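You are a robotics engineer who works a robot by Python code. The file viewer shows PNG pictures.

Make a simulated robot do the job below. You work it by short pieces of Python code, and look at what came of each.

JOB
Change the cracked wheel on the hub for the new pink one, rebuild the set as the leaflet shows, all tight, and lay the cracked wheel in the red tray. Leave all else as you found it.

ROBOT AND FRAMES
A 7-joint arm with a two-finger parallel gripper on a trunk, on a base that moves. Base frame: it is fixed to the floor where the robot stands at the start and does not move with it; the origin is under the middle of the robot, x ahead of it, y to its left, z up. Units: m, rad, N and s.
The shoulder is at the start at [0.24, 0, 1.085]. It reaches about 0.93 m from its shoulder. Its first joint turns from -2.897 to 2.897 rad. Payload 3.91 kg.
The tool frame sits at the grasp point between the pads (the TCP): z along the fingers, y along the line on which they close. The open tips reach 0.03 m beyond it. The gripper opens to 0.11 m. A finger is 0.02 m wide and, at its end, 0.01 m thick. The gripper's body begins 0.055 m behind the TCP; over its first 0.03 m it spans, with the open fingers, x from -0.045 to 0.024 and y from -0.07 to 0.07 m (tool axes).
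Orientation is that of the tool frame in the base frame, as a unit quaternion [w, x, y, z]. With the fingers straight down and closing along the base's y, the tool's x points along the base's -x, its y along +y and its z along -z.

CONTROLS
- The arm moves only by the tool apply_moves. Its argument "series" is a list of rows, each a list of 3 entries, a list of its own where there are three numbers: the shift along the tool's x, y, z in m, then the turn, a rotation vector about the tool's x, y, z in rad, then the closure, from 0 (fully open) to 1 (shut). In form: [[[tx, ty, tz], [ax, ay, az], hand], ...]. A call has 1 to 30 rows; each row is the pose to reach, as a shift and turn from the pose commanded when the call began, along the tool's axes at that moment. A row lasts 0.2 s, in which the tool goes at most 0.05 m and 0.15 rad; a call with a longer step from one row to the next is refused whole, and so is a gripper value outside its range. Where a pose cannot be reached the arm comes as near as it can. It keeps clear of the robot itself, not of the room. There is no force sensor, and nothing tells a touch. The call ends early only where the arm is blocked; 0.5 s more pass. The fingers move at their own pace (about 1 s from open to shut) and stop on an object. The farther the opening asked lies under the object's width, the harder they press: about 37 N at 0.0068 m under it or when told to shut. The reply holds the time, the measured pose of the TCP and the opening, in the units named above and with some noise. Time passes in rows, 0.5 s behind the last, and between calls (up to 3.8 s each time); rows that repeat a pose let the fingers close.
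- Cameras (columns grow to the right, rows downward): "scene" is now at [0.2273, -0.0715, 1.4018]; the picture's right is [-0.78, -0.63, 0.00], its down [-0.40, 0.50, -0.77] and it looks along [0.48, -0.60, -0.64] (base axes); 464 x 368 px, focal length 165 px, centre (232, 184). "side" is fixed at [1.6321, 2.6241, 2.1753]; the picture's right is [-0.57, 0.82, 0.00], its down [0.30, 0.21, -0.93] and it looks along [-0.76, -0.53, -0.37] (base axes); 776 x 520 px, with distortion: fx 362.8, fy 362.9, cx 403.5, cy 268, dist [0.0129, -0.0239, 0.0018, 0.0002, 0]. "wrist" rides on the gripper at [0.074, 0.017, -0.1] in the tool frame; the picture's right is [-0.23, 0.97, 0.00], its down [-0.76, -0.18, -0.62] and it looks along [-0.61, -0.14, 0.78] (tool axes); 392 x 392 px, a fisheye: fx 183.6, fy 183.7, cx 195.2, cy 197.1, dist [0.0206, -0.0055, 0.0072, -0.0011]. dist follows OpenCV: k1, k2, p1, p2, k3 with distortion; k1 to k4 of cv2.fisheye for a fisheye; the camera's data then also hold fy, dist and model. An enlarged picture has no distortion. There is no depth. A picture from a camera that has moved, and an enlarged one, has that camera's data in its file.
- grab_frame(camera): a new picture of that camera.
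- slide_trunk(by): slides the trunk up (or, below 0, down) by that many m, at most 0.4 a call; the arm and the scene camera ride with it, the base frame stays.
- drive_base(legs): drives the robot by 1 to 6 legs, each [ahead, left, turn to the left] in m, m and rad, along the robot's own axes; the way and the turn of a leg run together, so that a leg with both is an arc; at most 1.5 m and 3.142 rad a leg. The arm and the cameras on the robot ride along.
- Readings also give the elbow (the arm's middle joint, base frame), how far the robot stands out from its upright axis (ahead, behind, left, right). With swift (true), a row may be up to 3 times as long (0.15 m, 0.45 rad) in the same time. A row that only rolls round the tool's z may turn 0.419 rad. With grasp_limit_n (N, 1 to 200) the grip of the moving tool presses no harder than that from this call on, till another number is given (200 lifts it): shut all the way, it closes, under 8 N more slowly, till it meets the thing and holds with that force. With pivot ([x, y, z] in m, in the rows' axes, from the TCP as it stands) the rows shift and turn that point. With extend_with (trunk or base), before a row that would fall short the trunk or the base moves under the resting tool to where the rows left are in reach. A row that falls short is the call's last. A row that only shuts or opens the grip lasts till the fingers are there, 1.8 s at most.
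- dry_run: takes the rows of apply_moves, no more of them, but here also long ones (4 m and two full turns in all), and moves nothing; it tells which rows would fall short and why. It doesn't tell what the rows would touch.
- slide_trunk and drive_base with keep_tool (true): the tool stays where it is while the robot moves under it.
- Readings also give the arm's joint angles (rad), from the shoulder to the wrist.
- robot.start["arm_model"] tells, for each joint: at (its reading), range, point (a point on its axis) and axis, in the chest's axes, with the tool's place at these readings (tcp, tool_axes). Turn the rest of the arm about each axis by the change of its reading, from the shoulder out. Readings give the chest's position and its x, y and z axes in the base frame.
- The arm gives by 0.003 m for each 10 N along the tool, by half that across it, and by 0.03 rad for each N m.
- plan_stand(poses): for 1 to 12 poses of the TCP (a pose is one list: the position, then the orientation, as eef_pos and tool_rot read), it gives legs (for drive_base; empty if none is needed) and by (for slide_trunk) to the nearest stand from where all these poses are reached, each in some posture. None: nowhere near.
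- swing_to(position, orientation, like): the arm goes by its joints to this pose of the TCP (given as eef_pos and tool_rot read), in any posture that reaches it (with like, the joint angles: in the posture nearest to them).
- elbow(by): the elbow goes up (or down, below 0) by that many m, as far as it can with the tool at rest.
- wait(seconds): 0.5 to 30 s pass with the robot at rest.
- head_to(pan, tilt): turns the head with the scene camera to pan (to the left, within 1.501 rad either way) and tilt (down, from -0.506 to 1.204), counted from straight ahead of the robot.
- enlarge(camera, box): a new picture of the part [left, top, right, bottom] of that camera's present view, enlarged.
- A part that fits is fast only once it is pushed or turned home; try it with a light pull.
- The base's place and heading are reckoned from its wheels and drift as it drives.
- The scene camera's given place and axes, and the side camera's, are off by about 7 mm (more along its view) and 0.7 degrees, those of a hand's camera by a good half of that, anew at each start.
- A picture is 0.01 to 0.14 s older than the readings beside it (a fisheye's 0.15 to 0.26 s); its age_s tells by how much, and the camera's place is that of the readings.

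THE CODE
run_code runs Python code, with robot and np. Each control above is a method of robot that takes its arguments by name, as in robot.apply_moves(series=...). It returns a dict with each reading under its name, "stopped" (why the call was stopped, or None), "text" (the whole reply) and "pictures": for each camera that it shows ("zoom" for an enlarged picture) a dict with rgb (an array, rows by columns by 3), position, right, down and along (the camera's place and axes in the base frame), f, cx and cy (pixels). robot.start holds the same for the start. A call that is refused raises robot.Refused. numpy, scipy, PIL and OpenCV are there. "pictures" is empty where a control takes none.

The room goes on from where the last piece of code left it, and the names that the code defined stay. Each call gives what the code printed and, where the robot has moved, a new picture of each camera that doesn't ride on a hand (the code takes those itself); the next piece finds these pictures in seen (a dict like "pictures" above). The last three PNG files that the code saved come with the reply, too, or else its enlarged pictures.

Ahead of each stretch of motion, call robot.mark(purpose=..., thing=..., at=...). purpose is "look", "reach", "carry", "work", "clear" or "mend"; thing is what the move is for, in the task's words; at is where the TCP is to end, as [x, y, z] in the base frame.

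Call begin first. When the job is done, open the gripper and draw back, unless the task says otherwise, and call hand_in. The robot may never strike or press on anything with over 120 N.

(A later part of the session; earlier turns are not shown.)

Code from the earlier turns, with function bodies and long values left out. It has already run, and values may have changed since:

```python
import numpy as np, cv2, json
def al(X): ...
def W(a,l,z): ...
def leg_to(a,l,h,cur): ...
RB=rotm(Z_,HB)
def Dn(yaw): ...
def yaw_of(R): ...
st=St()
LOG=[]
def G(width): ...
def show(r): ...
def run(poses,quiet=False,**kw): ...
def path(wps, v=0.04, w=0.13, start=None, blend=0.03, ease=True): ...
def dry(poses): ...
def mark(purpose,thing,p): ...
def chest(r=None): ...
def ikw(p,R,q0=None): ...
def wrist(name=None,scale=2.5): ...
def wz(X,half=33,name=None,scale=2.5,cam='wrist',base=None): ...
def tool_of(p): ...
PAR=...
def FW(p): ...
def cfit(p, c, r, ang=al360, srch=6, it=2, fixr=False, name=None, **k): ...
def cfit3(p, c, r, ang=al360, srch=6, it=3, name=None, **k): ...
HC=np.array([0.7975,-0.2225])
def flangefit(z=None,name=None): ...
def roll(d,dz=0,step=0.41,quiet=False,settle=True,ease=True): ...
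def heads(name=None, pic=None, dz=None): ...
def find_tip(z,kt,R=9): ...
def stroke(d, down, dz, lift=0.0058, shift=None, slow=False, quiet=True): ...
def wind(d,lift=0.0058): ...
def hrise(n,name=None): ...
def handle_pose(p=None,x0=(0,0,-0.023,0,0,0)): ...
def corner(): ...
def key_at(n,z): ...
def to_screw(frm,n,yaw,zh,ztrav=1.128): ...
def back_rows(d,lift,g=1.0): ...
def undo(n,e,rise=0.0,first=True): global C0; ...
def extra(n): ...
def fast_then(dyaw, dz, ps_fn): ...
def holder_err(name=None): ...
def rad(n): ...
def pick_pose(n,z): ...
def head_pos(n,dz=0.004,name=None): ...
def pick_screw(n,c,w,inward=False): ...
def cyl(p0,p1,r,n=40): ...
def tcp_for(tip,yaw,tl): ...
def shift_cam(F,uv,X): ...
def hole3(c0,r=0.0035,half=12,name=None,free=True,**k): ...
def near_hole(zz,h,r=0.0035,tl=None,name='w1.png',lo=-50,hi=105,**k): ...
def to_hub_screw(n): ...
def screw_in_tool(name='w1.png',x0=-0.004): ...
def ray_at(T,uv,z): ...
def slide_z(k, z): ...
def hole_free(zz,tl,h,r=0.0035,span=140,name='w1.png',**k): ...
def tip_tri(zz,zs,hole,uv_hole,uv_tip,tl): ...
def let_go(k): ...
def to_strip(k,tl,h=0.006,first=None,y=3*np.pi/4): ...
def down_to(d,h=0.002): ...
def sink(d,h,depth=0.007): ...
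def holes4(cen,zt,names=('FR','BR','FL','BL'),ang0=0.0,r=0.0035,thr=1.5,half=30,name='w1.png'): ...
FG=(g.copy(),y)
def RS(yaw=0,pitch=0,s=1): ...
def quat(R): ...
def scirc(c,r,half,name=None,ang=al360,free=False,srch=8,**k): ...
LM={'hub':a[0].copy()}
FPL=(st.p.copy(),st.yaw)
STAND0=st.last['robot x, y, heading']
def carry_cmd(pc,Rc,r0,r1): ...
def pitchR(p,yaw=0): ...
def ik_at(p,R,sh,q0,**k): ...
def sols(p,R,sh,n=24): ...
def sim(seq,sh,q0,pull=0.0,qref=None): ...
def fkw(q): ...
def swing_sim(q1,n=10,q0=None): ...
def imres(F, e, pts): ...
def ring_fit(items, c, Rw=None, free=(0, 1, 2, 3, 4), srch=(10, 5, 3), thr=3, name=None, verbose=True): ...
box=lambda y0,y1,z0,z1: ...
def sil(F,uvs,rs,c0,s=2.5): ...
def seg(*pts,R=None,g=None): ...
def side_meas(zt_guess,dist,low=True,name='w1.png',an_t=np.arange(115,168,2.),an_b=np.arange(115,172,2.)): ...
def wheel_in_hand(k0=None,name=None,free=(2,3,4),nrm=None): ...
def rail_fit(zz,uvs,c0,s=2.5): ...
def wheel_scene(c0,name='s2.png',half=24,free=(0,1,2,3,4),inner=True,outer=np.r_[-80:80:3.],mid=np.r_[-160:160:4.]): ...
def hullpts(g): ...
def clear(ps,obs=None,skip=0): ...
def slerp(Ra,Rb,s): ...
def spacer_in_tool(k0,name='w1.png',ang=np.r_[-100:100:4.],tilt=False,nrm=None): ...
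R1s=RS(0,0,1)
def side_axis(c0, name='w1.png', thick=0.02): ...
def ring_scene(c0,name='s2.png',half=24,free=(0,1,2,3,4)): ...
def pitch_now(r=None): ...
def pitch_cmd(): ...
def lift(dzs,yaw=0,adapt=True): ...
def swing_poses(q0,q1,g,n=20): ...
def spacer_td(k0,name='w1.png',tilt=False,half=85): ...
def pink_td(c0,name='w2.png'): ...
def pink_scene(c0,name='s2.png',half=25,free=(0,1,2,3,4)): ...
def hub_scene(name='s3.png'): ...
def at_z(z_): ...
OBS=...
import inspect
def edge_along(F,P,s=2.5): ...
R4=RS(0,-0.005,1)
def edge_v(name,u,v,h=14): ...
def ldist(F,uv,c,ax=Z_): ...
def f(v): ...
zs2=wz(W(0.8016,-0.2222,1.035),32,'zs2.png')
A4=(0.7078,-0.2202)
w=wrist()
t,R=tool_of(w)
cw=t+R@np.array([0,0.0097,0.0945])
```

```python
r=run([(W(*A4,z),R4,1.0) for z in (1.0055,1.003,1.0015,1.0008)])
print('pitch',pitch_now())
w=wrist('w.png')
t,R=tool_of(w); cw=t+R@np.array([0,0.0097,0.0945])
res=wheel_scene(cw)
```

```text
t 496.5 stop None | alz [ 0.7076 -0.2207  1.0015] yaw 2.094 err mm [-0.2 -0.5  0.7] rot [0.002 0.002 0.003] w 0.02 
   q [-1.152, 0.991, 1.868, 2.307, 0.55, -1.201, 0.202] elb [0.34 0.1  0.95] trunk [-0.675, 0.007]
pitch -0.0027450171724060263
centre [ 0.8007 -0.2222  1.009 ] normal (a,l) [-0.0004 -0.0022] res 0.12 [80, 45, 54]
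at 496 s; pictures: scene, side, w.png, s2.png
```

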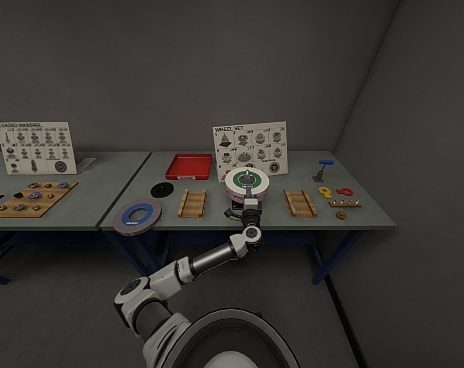

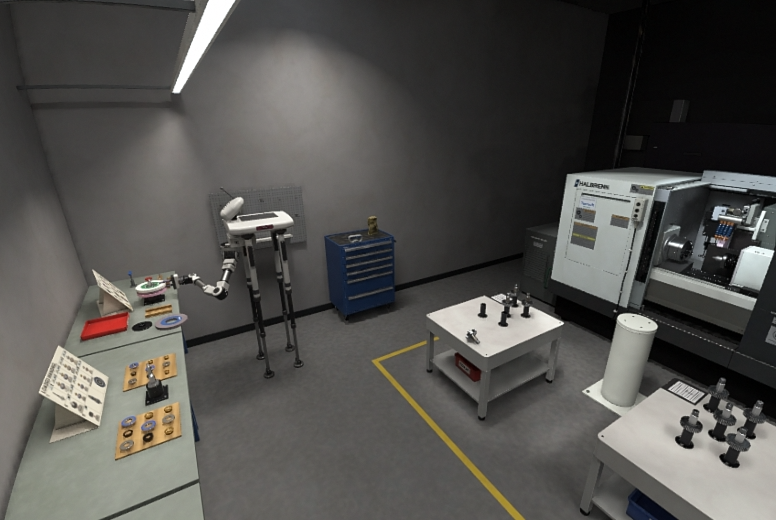

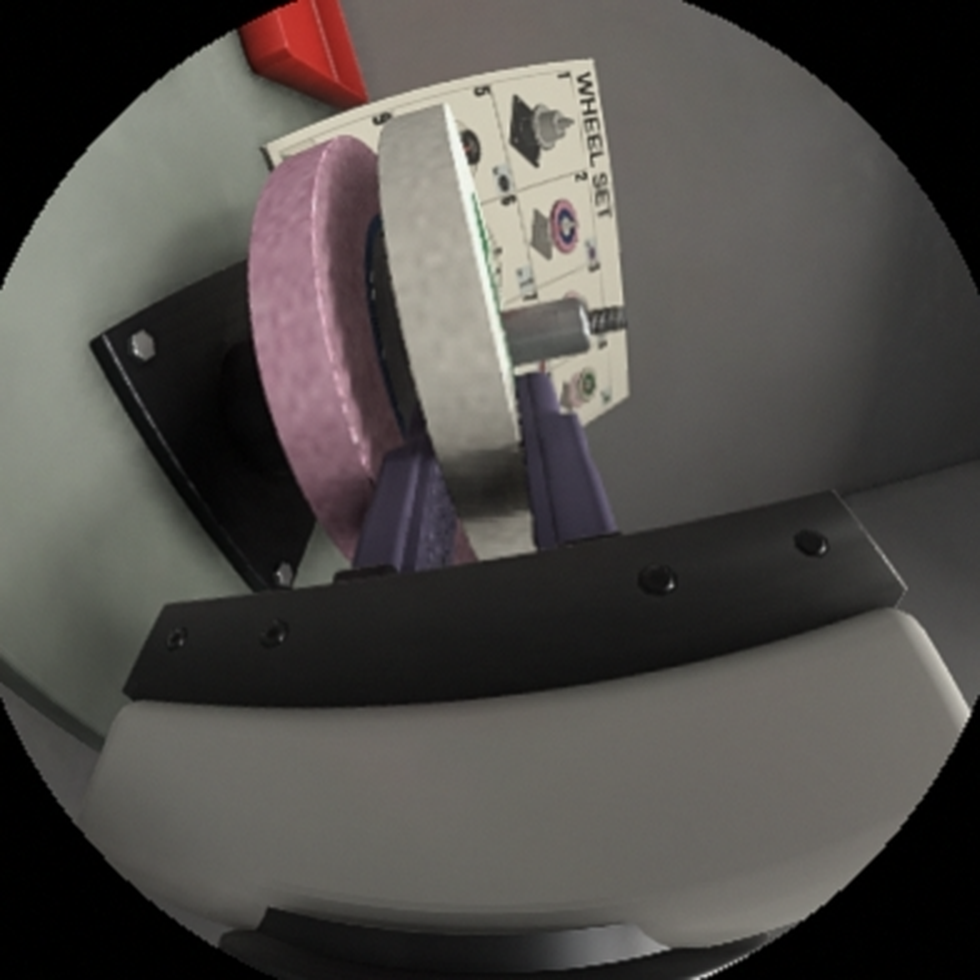

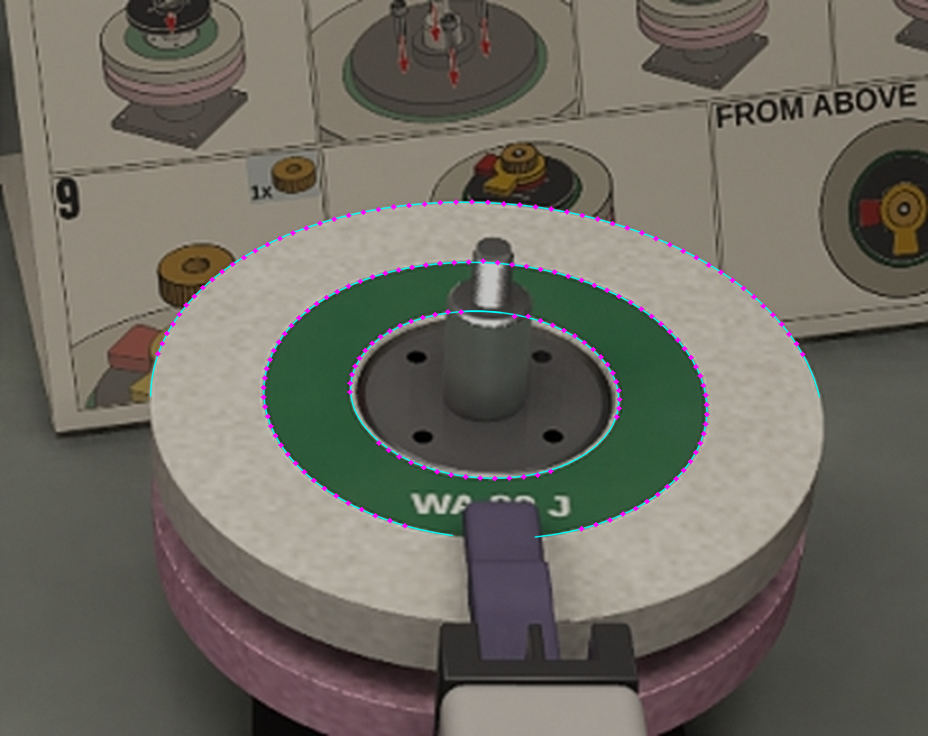

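```python
OUT4=W(0.645,-0.2202,1.0035)
mark('clear','white wheel',OUT4)
r=run([(W(*A4,1.0008),R4,G(0.0245))],quiet=True); print(r['gripper_width'])
r=run([(W(a,A4[1],z),R1s,G(0.0245)) for a,z in [(0.706,1.0022),(0.700,1.0026),(0.689,1.0026),(0.674,1.0026),(0.658,1.003),(0.645,1.0035)]])
w=wrist('w.png')
res=wheel_scene(W(0.8005,-0.2222,1.009))
print(OBS)
```

```text
0.0256
t 499.6 stop None | alz [ 0.6448 -0.2202  1.0044] yaw 2.094 err mm [-0.2  0.   0.9] rot [ 0.002 -0.003  0.003] w 0.0251 
   q [-1.262, 0.984, 2.014, 2.475, 0.63, -1.286, 0.227] elb [0.31 0.11 0.95] trunk [-0.675, 0.007]
centre [ 0.8009 -0.2222  1.0087] normal (a,l) [-0.0002 -0.0002] res 0.118 [80, 46, 54]
{'white': (0.769, -0.483, 0.1, 0.902, 0.924), 'hubwheel': (0.802, -0.2212, 0.1, 0.954, 0.975), 'plate': (0.8, -0.2222, 0.1, 0.877, 0.89)}
at 500 s; pictures: scene, side, w.png, s2.png
```

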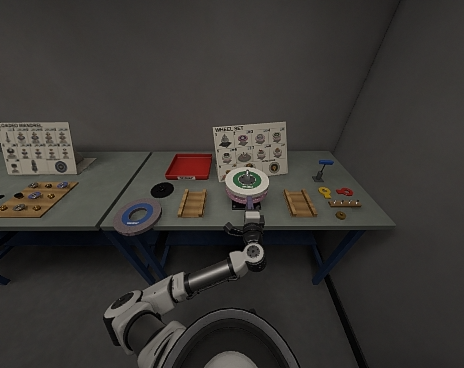

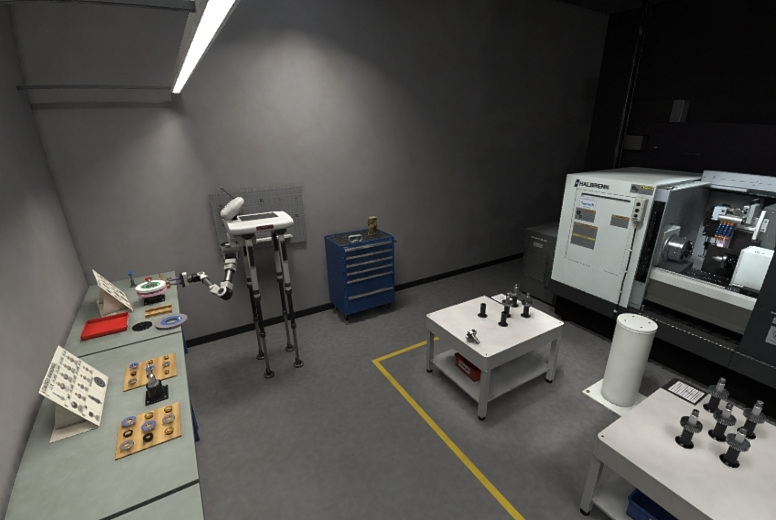

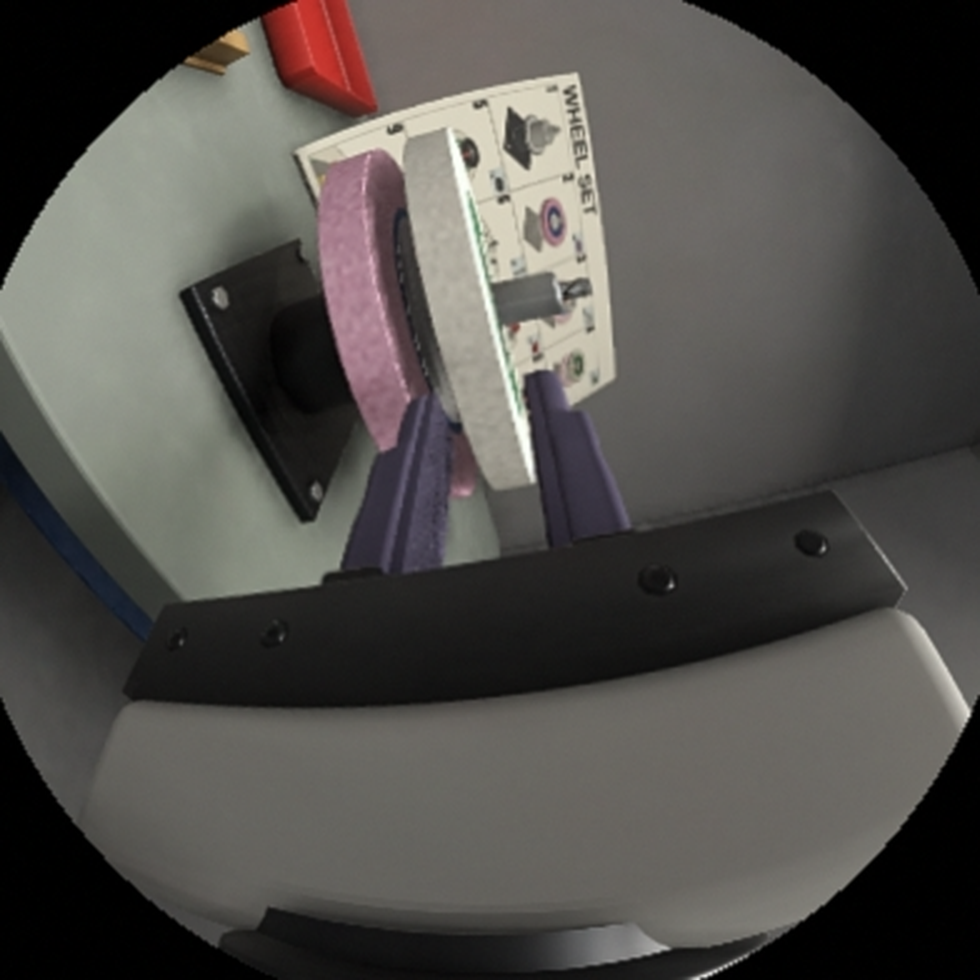

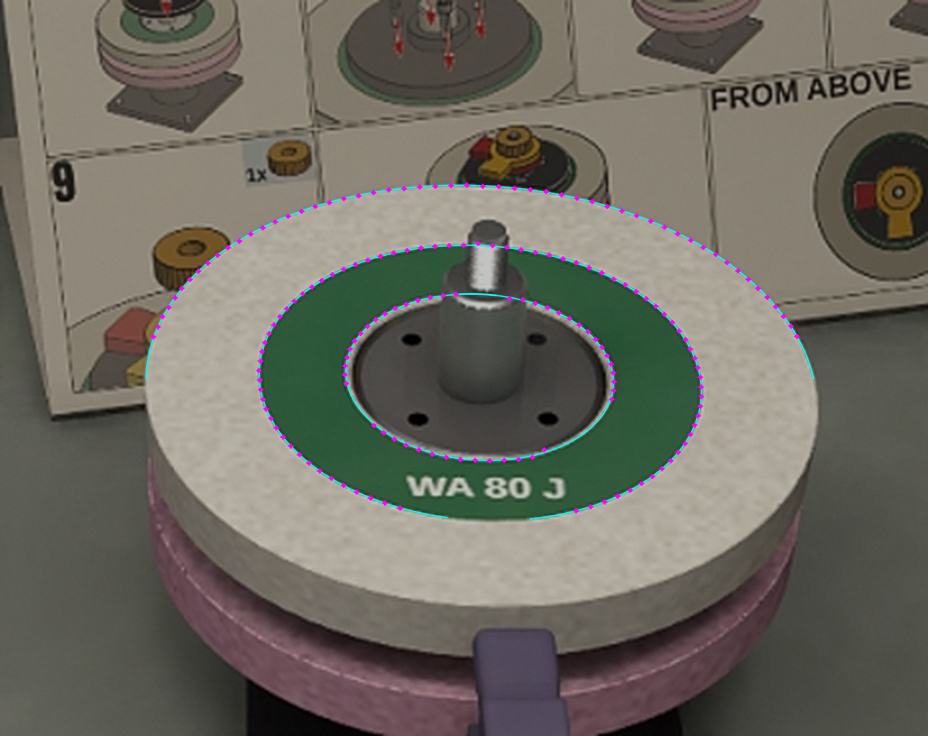

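```python
for p_,R_,r_ in LOG:
    if 340<r_['time']<396: print(r_['time'],np.round(al(p_),4),'zaxis',np.round(RB.T@R_[:,2],2),'yaw %.2f'%yaw_of(R_),r_['gripper_width'],r_['joint angles'],r_['robot x, y, heading'],r_['trunk travel left (down, up)'])
print(STAND0, al(FPL), al(FG)); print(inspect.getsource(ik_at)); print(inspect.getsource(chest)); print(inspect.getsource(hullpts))
print({k:v for k,v in st.last.items() if k not in('pictures','text')})
```

```text
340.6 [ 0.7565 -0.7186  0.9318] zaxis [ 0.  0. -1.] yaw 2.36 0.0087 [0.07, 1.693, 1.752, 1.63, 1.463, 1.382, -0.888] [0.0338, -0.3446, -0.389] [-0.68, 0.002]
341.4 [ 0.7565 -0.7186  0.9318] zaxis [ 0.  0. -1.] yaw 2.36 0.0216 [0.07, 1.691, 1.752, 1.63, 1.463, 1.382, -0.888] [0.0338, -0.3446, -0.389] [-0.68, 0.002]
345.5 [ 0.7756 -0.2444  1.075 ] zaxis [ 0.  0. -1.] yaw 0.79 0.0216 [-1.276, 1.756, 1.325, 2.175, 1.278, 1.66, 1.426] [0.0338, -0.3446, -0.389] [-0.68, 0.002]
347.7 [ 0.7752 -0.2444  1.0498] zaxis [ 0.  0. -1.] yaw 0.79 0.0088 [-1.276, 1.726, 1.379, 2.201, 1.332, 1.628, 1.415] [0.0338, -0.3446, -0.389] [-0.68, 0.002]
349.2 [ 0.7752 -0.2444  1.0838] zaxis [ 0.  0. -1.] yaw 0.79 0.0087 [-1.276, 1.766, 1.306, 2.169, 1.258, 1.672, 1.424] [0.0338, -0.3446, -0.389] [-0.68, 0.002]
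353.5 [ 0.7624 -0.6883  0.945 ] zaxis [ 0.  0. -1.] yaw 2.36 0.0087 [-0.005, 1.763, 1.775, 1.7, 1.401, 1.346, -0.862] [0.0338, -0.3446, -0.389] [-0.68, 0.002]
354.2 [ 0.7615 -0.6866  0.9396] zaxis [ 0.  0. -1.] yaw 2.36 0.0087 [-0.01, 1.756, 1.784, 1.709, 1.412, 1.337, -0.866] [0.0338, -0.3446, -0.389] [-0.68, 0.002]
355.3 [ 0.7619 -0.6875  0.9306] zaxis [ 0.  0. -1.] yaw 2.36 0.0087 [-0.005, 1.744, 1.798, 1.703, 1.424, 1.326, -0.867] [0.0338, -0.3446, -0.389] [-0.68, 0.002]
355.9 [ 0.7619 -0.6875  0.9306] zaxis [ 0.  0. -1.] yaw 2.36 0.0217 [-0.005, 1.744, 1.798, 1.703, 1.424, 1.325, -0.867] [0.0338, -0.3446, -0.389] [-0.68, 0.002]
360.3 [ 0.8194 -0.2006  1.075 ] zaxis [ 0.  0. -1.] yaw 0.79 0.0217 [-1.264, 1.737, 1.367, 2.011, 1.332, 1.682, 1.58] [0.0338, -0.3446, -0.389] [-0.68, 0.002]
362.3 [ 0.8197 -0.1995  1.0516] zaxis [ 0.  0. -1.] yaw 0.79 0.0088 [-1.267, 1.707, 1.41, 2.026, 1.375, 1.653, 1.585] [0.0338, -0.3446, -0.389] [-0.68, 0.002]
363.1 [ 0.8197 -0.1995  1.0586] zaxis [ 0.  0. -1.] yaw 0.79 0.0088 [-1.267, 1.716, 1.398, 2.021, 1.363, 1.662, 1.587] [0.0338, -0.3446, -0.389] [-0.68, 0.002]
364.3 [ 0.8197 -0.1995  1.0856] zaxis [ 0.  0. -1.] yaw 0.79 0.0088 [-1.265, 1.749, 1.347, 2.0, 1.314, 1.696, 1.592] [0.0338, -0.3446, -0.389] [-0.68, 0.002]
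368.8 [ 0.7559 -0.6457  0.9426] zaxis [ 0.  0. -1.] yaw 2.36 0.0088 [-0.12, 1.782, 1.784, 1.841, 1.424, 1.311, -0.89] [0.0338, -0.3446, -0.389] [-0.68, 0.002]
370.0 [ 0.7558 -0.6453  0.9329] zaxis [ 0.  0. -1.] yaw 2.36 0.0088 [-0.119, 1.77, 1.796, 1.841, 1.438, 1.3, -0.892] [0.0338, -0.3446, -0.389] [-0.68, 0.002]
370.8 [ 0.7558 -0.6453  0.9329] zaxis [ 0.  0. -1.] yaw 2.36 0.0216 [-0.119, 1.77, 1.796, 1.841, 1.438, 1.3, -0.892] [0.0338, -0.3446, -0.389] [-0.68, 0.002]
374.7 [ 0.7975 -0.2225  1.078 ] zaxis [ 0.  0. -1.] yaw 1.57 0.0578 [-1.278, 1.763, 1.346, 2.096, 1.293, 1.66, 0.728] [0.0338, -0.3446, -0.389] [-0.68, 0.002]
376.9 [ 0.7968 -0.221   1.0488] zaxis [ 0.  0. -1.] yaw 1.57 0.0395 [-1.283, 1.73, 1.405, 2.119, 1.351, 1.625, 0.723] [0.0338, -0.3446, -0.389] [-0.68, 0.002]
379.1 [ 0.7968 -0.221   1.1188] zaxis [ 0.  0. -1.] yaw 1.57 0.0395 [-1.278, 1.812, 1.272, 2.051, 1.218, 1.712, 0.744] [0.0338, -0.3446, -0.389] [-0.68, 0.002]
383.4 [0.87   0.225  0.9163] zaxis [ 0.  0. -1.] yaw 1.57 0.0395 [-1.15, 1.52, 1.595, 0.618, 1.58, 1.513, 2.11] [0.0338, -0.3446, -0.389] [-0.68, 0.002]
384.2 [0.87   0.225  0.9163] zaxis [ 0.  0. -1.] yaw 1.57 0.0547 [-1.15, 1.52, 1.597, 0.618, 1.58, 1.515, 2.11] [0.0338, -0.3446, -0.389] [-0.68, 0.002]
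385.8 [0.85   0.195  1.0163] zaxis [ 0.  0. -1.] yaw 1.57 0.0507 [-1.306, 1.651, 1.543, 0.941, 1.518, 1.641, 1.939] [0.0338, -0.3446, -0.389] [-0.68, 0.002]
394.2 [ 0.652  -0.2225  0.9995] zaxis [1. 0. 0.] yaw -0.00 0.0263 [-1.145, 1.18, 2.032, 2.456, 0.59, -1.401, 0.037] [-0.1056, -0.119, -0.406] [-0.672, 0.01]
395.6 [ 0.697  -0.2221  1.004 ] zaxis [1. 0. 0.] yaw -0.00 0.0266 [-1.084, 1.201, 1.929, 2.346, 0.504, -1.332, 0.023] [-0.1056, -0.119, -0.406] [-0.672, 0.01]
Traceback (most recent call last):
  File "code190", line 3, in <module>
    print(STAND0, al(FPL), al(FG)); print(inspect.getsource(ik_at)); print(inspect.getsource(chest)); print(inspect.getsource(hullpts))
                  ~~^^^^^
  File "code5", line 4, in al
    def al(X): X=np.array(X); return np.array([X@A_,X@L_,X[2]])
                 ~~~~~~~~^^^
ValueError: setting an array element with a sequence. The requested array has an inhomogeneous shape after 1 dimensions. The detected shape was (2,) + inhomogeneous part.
at 500 s; pictures: none, as the robot has not moved
```

```python
print(STAND0)
for p_,R_,r_ in LOG:
    if 440<r_['time']<466: print(r_['time'],np.round(al(p_),4),'zaxis',np.round(RB.T@R_[:,2],2),'yaw %.2f'%yaw_of(R_),r_['joint angles'])
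OBS={'wheels':(0.802,-0.2212,0.1,0.952,1.011),'stud':(0.8,-0.222,0.013,1.0,1.062),'plate':(0.8,-0.2222,0.1,0.877,0.89),'cracked':(0.692,0.274,0.1,0.877,0.898),'rest':(0.775,0.04,0.1,0.877,0.903)}
q0=np.array(st.last['joint angles'])
for tgt in [W(0.64,0.345,1.02),W(0.62,0.32,1.05)]:
    q1,e=ikw(tgt,Dn(np.pi/2),np.array([-1.3,1.65,1.54,0.94,1.52,1.64,1.94])); print(np.round(q1,2),e)
    swing_sim(q1); clear(swing_poses(q0,q1,st.g,40))
```

```text
[0.0338, -0.3446, -0.389]
440.5 [0.5985 0.275  0.8905] zaxis [ 1. -0.  0.] yaw 1.57 [-1.883, 1.501, 2.197, 1.649, 1.981, -0.637, -1.789]
442.3 [0.5985 0.275  0.8905] zaxis [ 1. -0.  0.] yaw 1.57 [-1.88, 1.499, 2.199, 1.648, 1.977, -0.637, -1.787]
444.3 [0.5685 0.275  1.0205] zaxis [ 1. -0.  0.] yaw 1.57 [-2.026, 1.765, 2.073, 1.883, 1.895, -0.565, -1.887]
448.9 [0.643 0.275 0.965] zaxis [ 0.  0. -1.] yaw -1.57 [-1.395, 1.604, 1.56, 1.251, 1.539, 1.588, -1.436]
450.8 [0.6399 0.2733 0.9303] zaxis [ 0.  0. -1.] yaw -1.57 [-1.405, 1.562, 1.597, 1.272, 1.571, 1.546, -1.449]
452.1 [0.6399 0.2733 0.9503] zaxis [ 0.  0. -1.] yaw -1.57 [-1.403, 1.59, 1.578, 1.272, 1.55, 1.571, -1.447]
454.9 [0.7192 0.0369 0.961 ] zaxis [ 0.  0. -1.] yaw -1.57 [-1.134, 1.63, 1.574, 1.552, 1.51, 1.567, -1.997]
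455.6 [0.7191 0.039  0.956 ] zaxis [ 0.  0. -1.] yaw -1.57 [-1.134, 1.623, 1.581, 1.55, 1.517, 1.562, -1.995]
456.3 [0.7186 0.0396 0.9544] zaxis [ 0.  0. -1.] yaw -1.57 [-1.136, 1.621, 1.583, 1.55, 1.517, 1.56, -1.991]
457.1 [0.7186 0.0396 0.9544] zaxis [ 0.  0. -1.] yaw -1.57 [-1.134, 1.621, 1.583, 1.548, 1.518, 1.56, -1.991]
458.8 [0.6636 0.0396 1.0644] zaxis [ 0.  0. -1.] yaw -1.57 [-1.272, 1.768, 1.422, 1.705, 1.354, 1.686, -2.039]
464.1 [0.622  0.038  0.9135] zaxis [1. 0. 0.] yaw -0.00 [-1.977, 1.222, 2.147, 2.246, 1.011, -0.478, -0.412]
465.5 [0.6753 0.0393 0.9129] zaxis [1. 0. 0.] yaw -0.00 [-1.805, 1.21, 2.063, 2.129, 0.922, -0.511, -0.394]
[-1.31  1.66  1.54  0.93  1.52  1.65  1.94] 1.4708024755265766e-08
[ 0.645 -0.22   1.004] z-axis [1. 0. 0.] amax 0.678 zmin 0.933 elb [0.31 0.11 0.95]
[ 0.694 -0.216  1.007] z-axis [ 0.98 -0.14  0.12] amax 0.732 zmin 0.912 elb [0.32 0.13 0.97]
[ 0.736 -0.204  1.001] z-axis [ 0.94 -0.29  0.15] amax 0.778 zmin 0.902 elb [0.32 0.14 0.99]
[ 0.77  -0.179  0.984] z-axis [ 0.9  -0.44  0.08] amax 0.815 zmin 0.906 elb [0.32 0.15 1.02]
[ 0.798 -0.136  0.961] z-axis [ 0.85 -0.53 -0.08] amax 0.844 zmin 0.918 elb [0.32 0.16 1.04]
[ 0.815 -0.073  0.937] z-axis [ 0.79 -0.54 -0.29] amax 0.862 zmin 0.893 elb [0.32 0.17 1.06]
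[0.818 0.008 0.921] z-axis [ 0.71 -0.48 -0.52] amax 0.866 zmin 0.881 elb [0.32 0.17 1.09]
[0.803 0.101 0.919] z-axis [ 0.59 -0.35 -0.72] amax 0.851 zmin 0.873 elb [0.32 0.18 1.12]
[0.768 0.196 0.935] z-axis [ 0.43 -0.2  -0.88] amax 0.813 zmin 0.890 elb [0.32 0.18 1.14]
[0.712 0.281 0.969] z-axis [ 0.23 -0.06 -0.97] amax 0.768 zmin 0.929 elb [0.32 0.18 1.17]
[0.64  0.345 1.02 ] z-axis [ 0.  0. -1.] amax 0.710 zmin 0.988 elb [0.32 0.18 1.19]
{'wheels': (0.0, 2), 'stud': (0.005, 12), 'plate': (0.022, 10), 'cracked': (0.004, 32), 'rest': (0.0, 22), 'bench': (0.002, 27)}
[-1.41  1.7   1.5   1.12  1.48  1.69  1.84] 4.834872677143204e-07
[ 0.645 -0.22   1.004] z-axis [1. 0. 0.] amax 0.678 zmin 0.933 elb [0.31 0.11 0.95]
[ 0.69  -0.216  1.014] z-axis [ 0.98 -0.14  0.13] amax 0.728 zmin 0.918 elb [0.31 0.13 0.97]
[ 0.726 -0.206  1.014] z-axis [ 0.94 -0.31  0.17] amax 0.769 zmin 0.913 elb [0.31 0.14 0.99]
[ 0.756 -0.184  1.004] z-axis [ 0.88 -0.46  0.1 ] amax 0.801 zmin 0.921 elb [0.31 0.16 1.02]
[ 0.779 -0.146  0.985] z-axis [ 0.83 -0.56 -0.05] amax 0.825 zmin 0.937 elb [0.31 0.17 1.05]
[ 0.792 -0.088  0.964] z-axis [ 0.76 -0.59 -0.26] amax 0.840 zmin 0.921 elb [0.31 0.18 1.07]
[ 0.793 -0.012  0.949] z-axis [ 0.69 -0.53 -0.5 ] amax 0.841 zmin 0.911 elb [0.3  0.18 1.1 ]
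[0.778 0.077 0.947] z-axis [ 0.58 -0.4  -0.71] amax 0.825 zmin 0.902 elb [0.3  0.19 1.13]
[0.743 0.169 0.962] z-axis [ 0.42 -0.24 -0.87] amax 0.789 zmin 0.918 elb [0.3  0.19 1.15]
[0.689 0.254 0.998] z-axis [ 0.23 -0.09 -0.97] amax 0.746 zmin 0.958 elb [0.29 0.19 1.18]
[0.62 0.32 1.05] z-axis [-0. -0. -1.] amax 0.690 zmin 1.018 elb [0.28 0.19 1.21]
{'wheels': (0.0, 2), 'stud': (0.011, 13), 'plate': (0.036, 9), 'cracked': (0.029, 32), 'rest': (0.005, 27), 'bench': (0.031, 27)}
at 500 s; pictures: none, as the robot has not moved
```

```python
tgt=W(0.645,0.36,1.02)
q1,e=ikw(tgt,Dn(np.pi/2),np.array([-1.3,1.65,1.54,0.94,1.52,1.64,1.94])); print(np.round(q1,2),e)
for via,Rv in [(W(0.60,0.03,1.09),R1s),(W(0.59,0.12,1.09),RS(0.3,0,1)),(W(0.60,0.10,1.08),RS(0.5,0.2,1))]:
    ps=path([(W(0.615,-0.15,1.04),slerp(R1s,Rv,0.2) if False else R1s,G(0.04)),(via,Rv,G(0.055))])
    q=q0.copy()
    for p,R,g in ps: q,e=ikw(p,R,q)
    print('via',al(via),np.round(q,2),e); clear(ps,skip=1); dry(ps)
    swing_sim(q1,n=5,q0=q); clear(swing_poses(q,q1,G(0.055),40))
```

```text
[-1.26  1.66  1.54  0.81  1.52  1.65  2.01] 4.839425285430473e-07
via [0.6  0.03 1.09] [-1.98  1.63  1.85  2.53  0.51 -0.6  -0.37] 1.0928218752591015e-07
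{'wheels': (0.049, 1), 'stud': (0.134, 1), 'plate': (0.12, 1), 'cracked': (0.205, 8), 'rest': (0.143, 4), 'bench': (0.105, 1)}
would fall short: row 2, 3, 4, 5, 6, 7, 8, 9 (row 2: joint 4 at its end (1 is at the shoulder); short by 0.012 m and 0.0 rad; another posture of the arm reaches the last pose; with extend_with the robot looks for a place from which the rows are in reach)
[0.6  0.03 1.09] z-axis [ 1.  0. -0.] amax 0.632 zmin 1.020 elb [0.08 0.19 1.17]
[0.671 0.065 1.07 ] z-axis [ 0.96 -0.23 -0.12] amax 0.707 zmin 0.996 elb [0.13 0.2  1.17]
[0.717 0.126 1.038] z-axis [ 0.87 -0.31 -0.4 ] amax 0.759 zmin 1.012 elb [0.18 0.21 1.18]
[0.732 0.213 1.012] z-axis [ 0.68 -0.21 -0.7 ] amax 0.779 zmin 0.970 elb [0.24 0.2  1.18]
[0.707 0.303 1.005] z-axis [ 0.39 -0.06 -0.92] amax 0.754 zmin 0.961 elb [0.29 0.19 1.19]
[0.645 0.36  1.02 ] z-axis [ 0.  0. -1.] amax 0.715 zmin 0.988 elb [0.34 0.18 1.19]
{'wheels': (0.181, 10), 'stud': (0.255, 8), 'plate': (0.242, 13), 'cracked': (0.06, 30), 'rest': (0.08, 22), 'bench': (0.081, 30)}
via [0.59 0.12 1.09] [-2.06  1.48  1.79  2.47  0.3  -0.73 -0.09] 3.4408217691286107e-08
{'wheels': (0.047, 1), 'stud': (0.132, 1), 'plate': (0.118, 1), 'cracked': (0.164, 11), 'rest': (0.136, 5), 'bench': (0.103, 1)}
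would fall short: row 2, 3, 4, 5, 6, 7, 8, 9, 10, 11, 12 (row 2: joint 4 at its end (1 is at the shoulder); short by 0.008 m and 0.0 rad; another posture of the arm reaches the last pose; with extend_with the robot looks for a place from which the rows are in reach)
[0.59 0.12 1.09] z-axis [0.96 0.3  0.  ] amax 0.624 zmin 1.020 elb [0.05 0.18 1.12]
[0.668 0.137 1.088] z-axis [ 1.   -0.02 -0.01] amax 0.700 zmin 1.007 elb [0.11 0.2  1.14]
[0.717 0.167 1.056] z-axis [ 0.94 -0.23 -0.26] amax 0.758 zmin 1.019 elb [0.17 0.21 1.15]
[0.732 0.228 1.016] z-axis [ 0.75 -0.24 -0.61] amax 0.779 zmin 0.976 elb [0.22 0.21 1.16]
[0.707 0.305 0.999] z-axis [ 0.43 -0.1  -0.9 ] amax 0.753 zmin 0.954 elb [0.28 0.2  1.18]
[0.645 0.36  1.02 ] z-axis [ 0.  0. -1.] amax 0.715 zmin 0.988 elb [0.34 0.18 1.19]
{'wheels': (0.245, 13), 'stud': (0.324, 11), 'plate': (0.293, 16), 'cracked': (0.055, 31), 'rest': (0.094, 23), 'bench': (0.076, 31)}
via [0.6  0.1  1.08] [-1.66  0.36  1.13  2.53 -0.11 -1.3   1.29] 1.2083362112251353e-07
{'wheels': (0.048, 1), 'stud': (0.133, 1), 'plate': (0.119, 1), 'cracked': (0.156, 10), 'rest': (0.13, 5), 'bench': (0.104, 1)}
would fall short: row 2, 3, 4, 5, 6, 7, 8, 9, 10, 11 (row 2: joint 4 at its end (1 is at the shoulder); short by 0.01 m and 0.0 rad; another posture of the arm reaches the last pose; with extend_with the robot looks for a place from which the rows are in reach)
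[0.6  0.1  1.08] z-axis [ 0.86  0.47 -0.2 ] amax 0.638 zmin 1.022 elb [ 0.21 -0.01  0.83]
[0.697 0.14  1.128] z-axis [0.88 0.43 0.21] amax 0.733 zmin 1.021 elb [0.22 0.06 0.87]
[0.781 0.113 1.127] z-axis [0.93 0.   0.36] amax 0.816 zmin 1.033 elb [0.25 0.13 0.94]
[0.821 0.107 1.042] z-axis [ 0.9  -0.43 -0.05] amax 0.865 zmin 0.969 elb [0.28 0.17 1.02]
[0.776 0.209 0.96 ] z-axis [ 0.59 -0.37 -0.72] amax 0.824 zmin 0.913 elb [0.31 0.18 1.1 ]
[0.645 0.36  1.02 ] z-axis [ 0.  0. -1.] amax 0.715 zmin 0.988 elb [0.34 0.18 1.19]
{'wheels': (0.174, 17), 'stud': (0.253, 16), 'plate': (0.223, 21), 'cracked': (0.012, 33), 'rest': (0.028, 30), 'bench': (0.033, 33)}
at 500 s; pictures: scene, side
```

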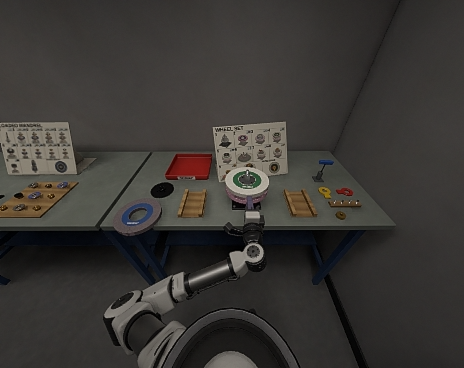

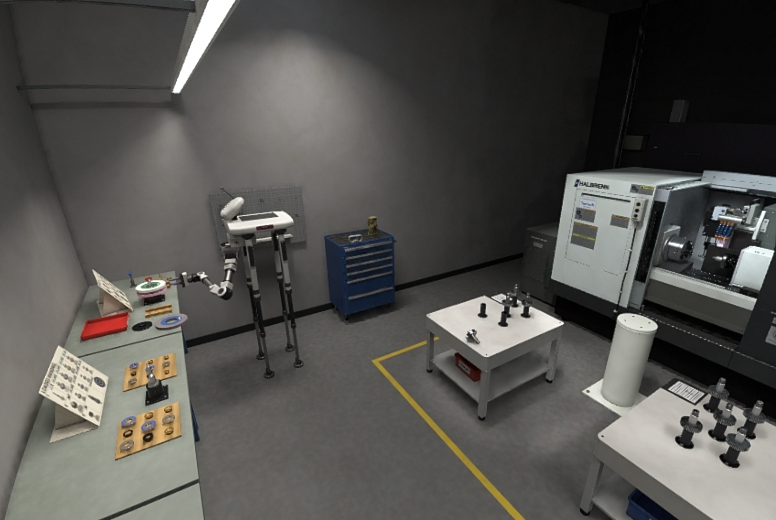

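```python
tgt=W(0.645,0.36,1.02)
for via,Rv in [(W(0.645,0.0,1.09),R1s),(W(0.645,-0.03,1.10),RS(0,0.25,1))]:
    ps=path([(via,Rv,G(0.055))])
    q=q0.copy()
    for p,R,g in ps: q,e=ikw(p,R,q)
    print('via',al(via),np.round(q,2),e); clear(ps,skip=0); dry(ps)
    swing_sim(q1,n=5,q0=q); clear(swing_poses(q,q1,G(0.055),40))
```

```text
via [ 0.645 -0.     1.09 ] [-1.83  1.4   1.76  2.48  0.23 -0.67  0.04] 8.022995889101429e-08
{'wheels': (0.025, 0), 'stud': (0.11, 0), 'plate': (0.099, 0), 'cracked': (0.209, 7), 'rest': (0.133, 3), 'bench': (0.079, 0)}
every row is in reach
[0.645 0.    1.09 ] z-axis [1. 0. 0.] amax 0.677 zmin 1.020 elb [0.14 0.2  1.09]
[0.713 0.027 1.086] z-axis [ 0.97 -0.25  0.01] amax 0.752 zmin 1.003 elb [0.18 0.2  1.11]
[0.755 0.076 1.05 ] z-axis [ 0.88 -0.41 -0.24] amax 0.800 zmin 1.011 elb [0.22 0.21 1.13]
[0.763 0.164 1.007] z-axis [ 0.71 -0.36 -0.6 ] amax 0.812 zmin 0.968 elb [0.26 0.2  1.15]
[0.726 0.274 0.991] z-axis [ 0.42 -0.15 -0.9 ] amax 0.773 zmin 0.947 elb [0.3  0.19 1.17]
[0.645 0.36  1.02 ] z-axis [ 0.  0. -1.] amax 0.715 zmin 0.988 elb [0.34 0.18 1.19]
{'wheels': (0.142, 12), 'stud': (0.21, 9), 'plate': (0.213, 16), 'cracked': (0.047, 31), 'rest': (0.059, 25), 'bench': (0.068, 31)}
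via [ 0.645 -0.03   1.1  ] [-1.72  1.31  1.52  2.53 -0.41 -0.93  0.52] 1.2798386422911931e-07
{'wheels': (0.025, 0), 'stud': (0.11, 0), 'plate': (0.1, 0), 'cracked': (0.251, 7), 'rest': (0.142, 3), 'bench': (0.081, 0)}
would fall short: row 3, 4, 5, 6, 7, 8 (row 3: joint 4 at its end (1 is at the shoulder); short by 0.012 m and 0.017 rad; another posture of the arm reaches the last pose; with extend_with the robot looks for a place from which the rows are in reach)
[ 0.645 -0.03   1.1  ] z-axis [ 0.97  0.   -0.25] amax 0.685 zmin 1.046 elb [0.18 0.2  1.07]
[0.733 0.015 1.156] z-axis [ 0.99 -0.14  0.07] amax 0.770 zmin 1.064 elb [0.21 0.2  1.09]
[0.781 0.046 1.149] z-axis [ 0.92 -0.4   0.04] amax 0.825 zmin 1.086 elb [0.24 0.2  1.12]
[0.798 0.111 1.082] z-axis [ 0.8  -0.49 -0.35] amax 0.845 zmin 1.034 elb [0.27 0.2  1.14]
[0.757 0.233 1.016] z-axis [ 0.51 -0.29 -0.81] amax 0.804 zmin 0.970 elb [0.3  0.19 1.17]
[0.645 0.36  1.02 ] z-axis [ 0.  0. -1.] amax 0.715 zmin 0.988 elb [0.34 0.18 1.19]
{'wheels': (0.134, 0), 'stud': (0.21, 1), 'plate': (0.208, 0), 'cracked': (0.065, 35), 'rest': (0.09, 29), 'bench': (0.086, 35)}
at 500 s; pictures: scene, side
```

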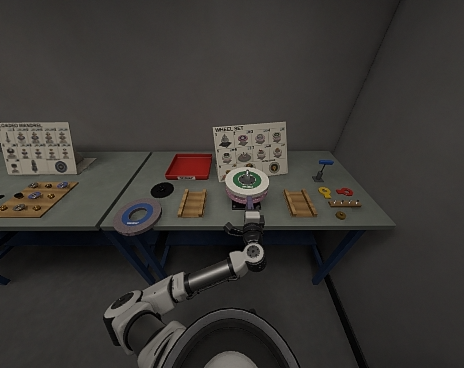

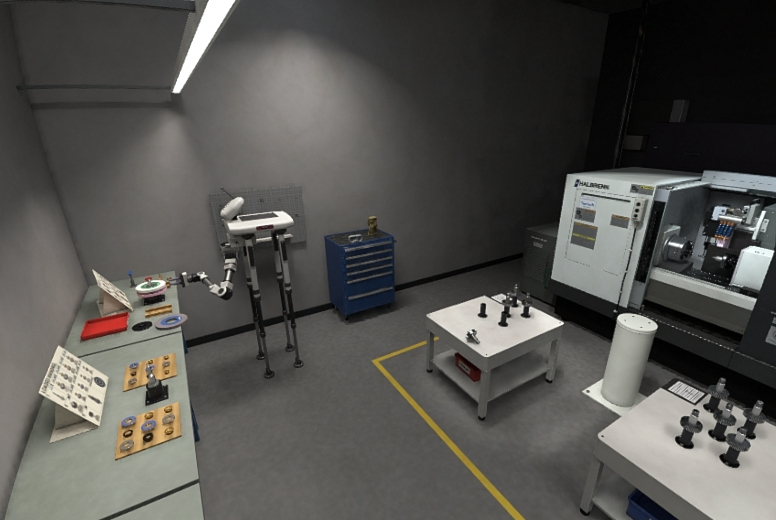

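```python
mark('reach','flange',W(0.87,0.225,0.9163))
r=run(path([(W(0.645,0.0,1.09),R1s,G(0.055))]))
assert not r['stopped']
tgt=W(0.648,0.36,1.03); Rt=Dn(np.pi/2)
q1,e=ikw(tgt,Rt,np.array([-1.3,1.65,1.54,0.94,1.52,1.64,1.94]))
qn=np.array(r['joint angles']); ps=swing_poses(qn,q1,G(0.055),40); clear(ps)
zmin=min(p[2] for p,_,_ in ps); assert zmin>0.97,zmin
r=robot.swing_to(position=[float(v) for v in tgt],orientation=[float(v) for v in quat(Rt)],like=[float(v) for v in q1])
st.last=r; st.p,st.R,st.yaw=tgt.copy(),Rt.copy(),np.pi/2; show(r)
assert not r['stopped']
r0=r; leg=leg_to(0.163,-0.304,-0.392,r); print(leg)
r=robot.drive_base(legs=[leg]); st.last=r
st.p,st.R=carry_cmd(st.p,st.R,r0,r); st.yaw=yaw_of(st.R); show(r); print(r['robot x, y, heading'])
LOG.append((st.p.copy(),st.R.copy(),{k:v for k,v in r.items() if k!='pictures'}))
w=wrist('w.png')
```

```text
t 502.0 stop None | alz [0.645  0.0024 1.0917] yaw -0.588 err mm [0.  2.4 1.7] rot [-0.002  0.002 -0.004] w 0.0575 
   q [-1.831, 1.414, 1.751, 2.475, 0.222, -0.66, 0.019] elb [0.14 0.2  1.1 ] trunk [-0.675, 0.007]
{'wheels': (0.146, 12), 'stud': (0.213, 9), 'plate': (0.218, 2), 'cracked': (0.056, 30), 'rest': (0.067, 25), 'bench': (0.077, 30)}
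t 505.6 stop None | alz [0.6482 0.3597 1.03  ] yaw 1.574 err mm [ 0.2 -0.3  0. ] rot [-0.004  0.001  0.003] w 0.0547 
   q [-1.243, 1.674, 1.541, 0.777, 1.517, 1.665, 2.025] elb [0.34 0.18 1.2 ] trunk [-0.675, 0.007]
[0.21407570986114174, -0.15332341551817796, 0.014000000000000012]
t 507.9 stop None | alz [0.8552 0.2157 1.0297] yaw 1.586 err mm [-3.2  0.4 -0.3] rot [-0.001 -0.002  0.002] w 0.0547 
   q [-1.243, 1.674, 1.543, 0.778, 1.515, 1.665, 2.023] elb [0.55 0.02 1.2 ] trunk [-0.677, 0.006]
[0.0345, -0.3443, -0.396]
at 508 s; pictures: scene, side, w.png
```

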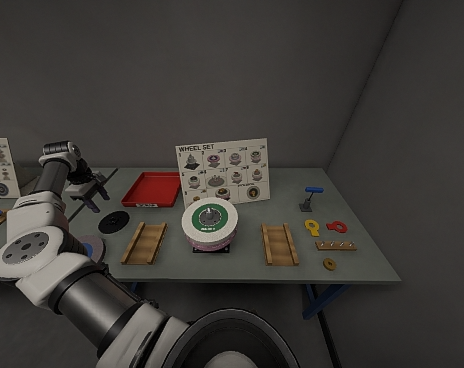

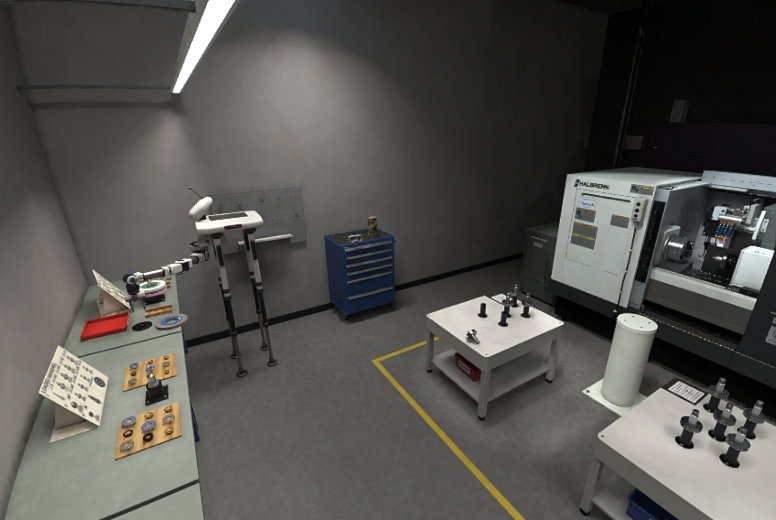

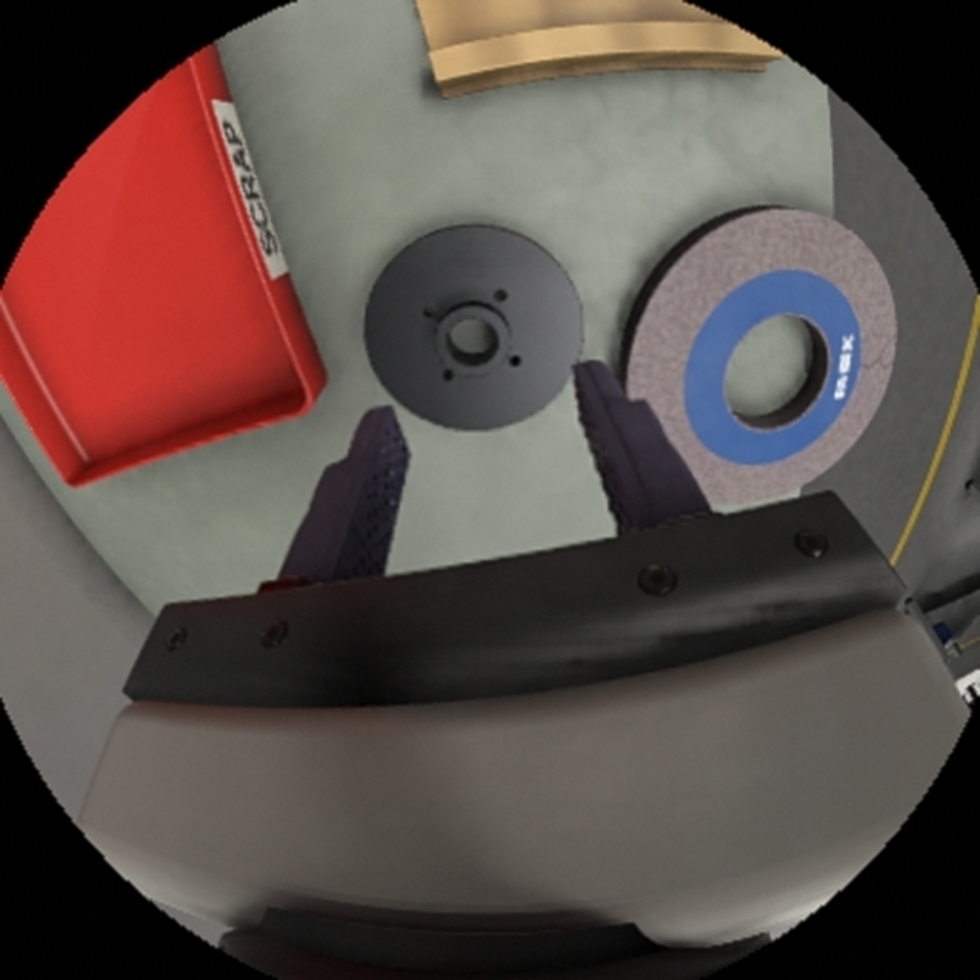

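```python
print(LM if 'LM' in dir() else None)
print(robot.wait.__doc__ if False else '')
res=wheel_scene(W(0.8,-0.2222,1.009),half=30)
```

```text
{'hub': array([ 0.6511, -0.5153,  1.0085]), 'pink': array([ 0.728 , -0.2641,  0.92  ]), 'flange': array([ 0.892 , -0.1338,  0.887 ]), 'white_rest': array([ 0.5173, -0.7421,  0.9221]), 'cracked': array([ 0.7475, -0.0166,  0.8974])}

centre [ 0.8013 -0.218   1.0086] normal (a,l) [-0.0004  0.0001] res 0.101 [80, 41, 54]
at 508 s; pictures: s2.png
```

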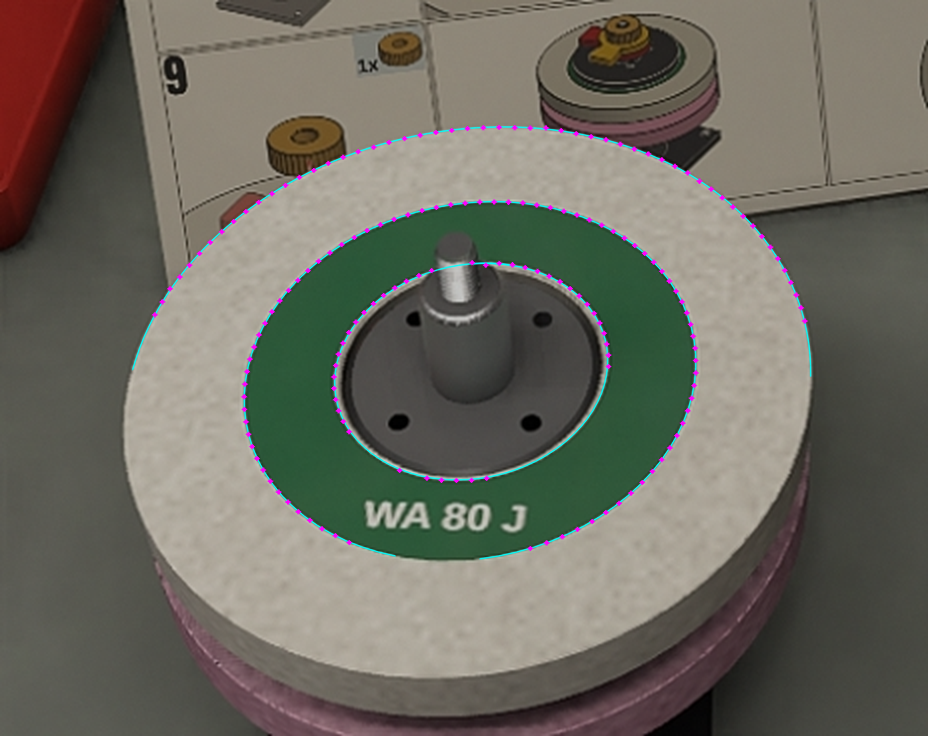

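```python
print(PAR, HC, al(LM['flange']), al(LM['hub']), al(LM['cracked']))
a=scirc(LM['flange'],0.06,16,name='s2.png',srch=14); print('scene flange',al(a[0]),a[1:])
z=wz(W(0.874,0.226,0.887),52); F=FW(z); print('tool',al(tool_of(z)[0]))
a=cfit(F,W(0.874,0.226,0.887),0.06,srch=20,it=3,fixr=True); print(al(a[0]),a[1:])
cam=al(np.array(z['position'])-a[0]); a0=np.degrees(np.arctan2(cam[1],cam[0]))
a=cfit3(F,a[0],0.06,a0+np.arange(60,301,4),srch=4,name='w1.png'); print(al(a[0]),a[1:]); FC=a[0]
h=holes4(FC,FC[2],half=22,name='w2.png')
```

```text
{'w': array([-0.0001,  0.0033,  0.0088,  0.0027,  0.003 ,  0.0057]), 's': array([-0.0034, -0.0015, -0.0082,  0.0004, -0.0024,  0.0026]), 'hub': array([ 0.7997, -0.2222]), 'fin': array([0.0097, 0.0006, 0.0301]), 'white': array([0.1001, 1.0085]), 'flange': array([0.0601, 1.0183]), 'nut': array([0.0198, 1.0591])} [ 0.7975 -0.2225] [0.8739 0.2232 0.887 ] [ 0.8001 -0.2219  1.0085] [0.6953 0.2751 0.8974]
scene flange [0.8692 0.2249 0.887 ] (np.float64(0.06467140629838157), 0.000288201245750061, 27)
tool [0.8573 0.2156 1.0311]
[0.8676 0.2284 0.887 ] (0.06, 0.00021360681657538183, 51)
[0.8669 0.2278 0.889 ] (0.06, 4.0095964778680965e-05, 60)
FR [-18.73 -19.43] r 26.99 ang -134.0 (3.849617051425707e-05, 34)
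BR [ 19.41 -19.14] r 27.26 ang -44.6 (7.143915626899337e-05, 45)
FL [-18.95  18.81] r 26.7 ang 135.2 (6.396913495869969e-05, 45)
BL [19.18 19.05] r 27.03 ang 44.8 (6.130090794487578e-05, 45)
at 508 s; pictures: s2.png, w1.png, w2.png
```

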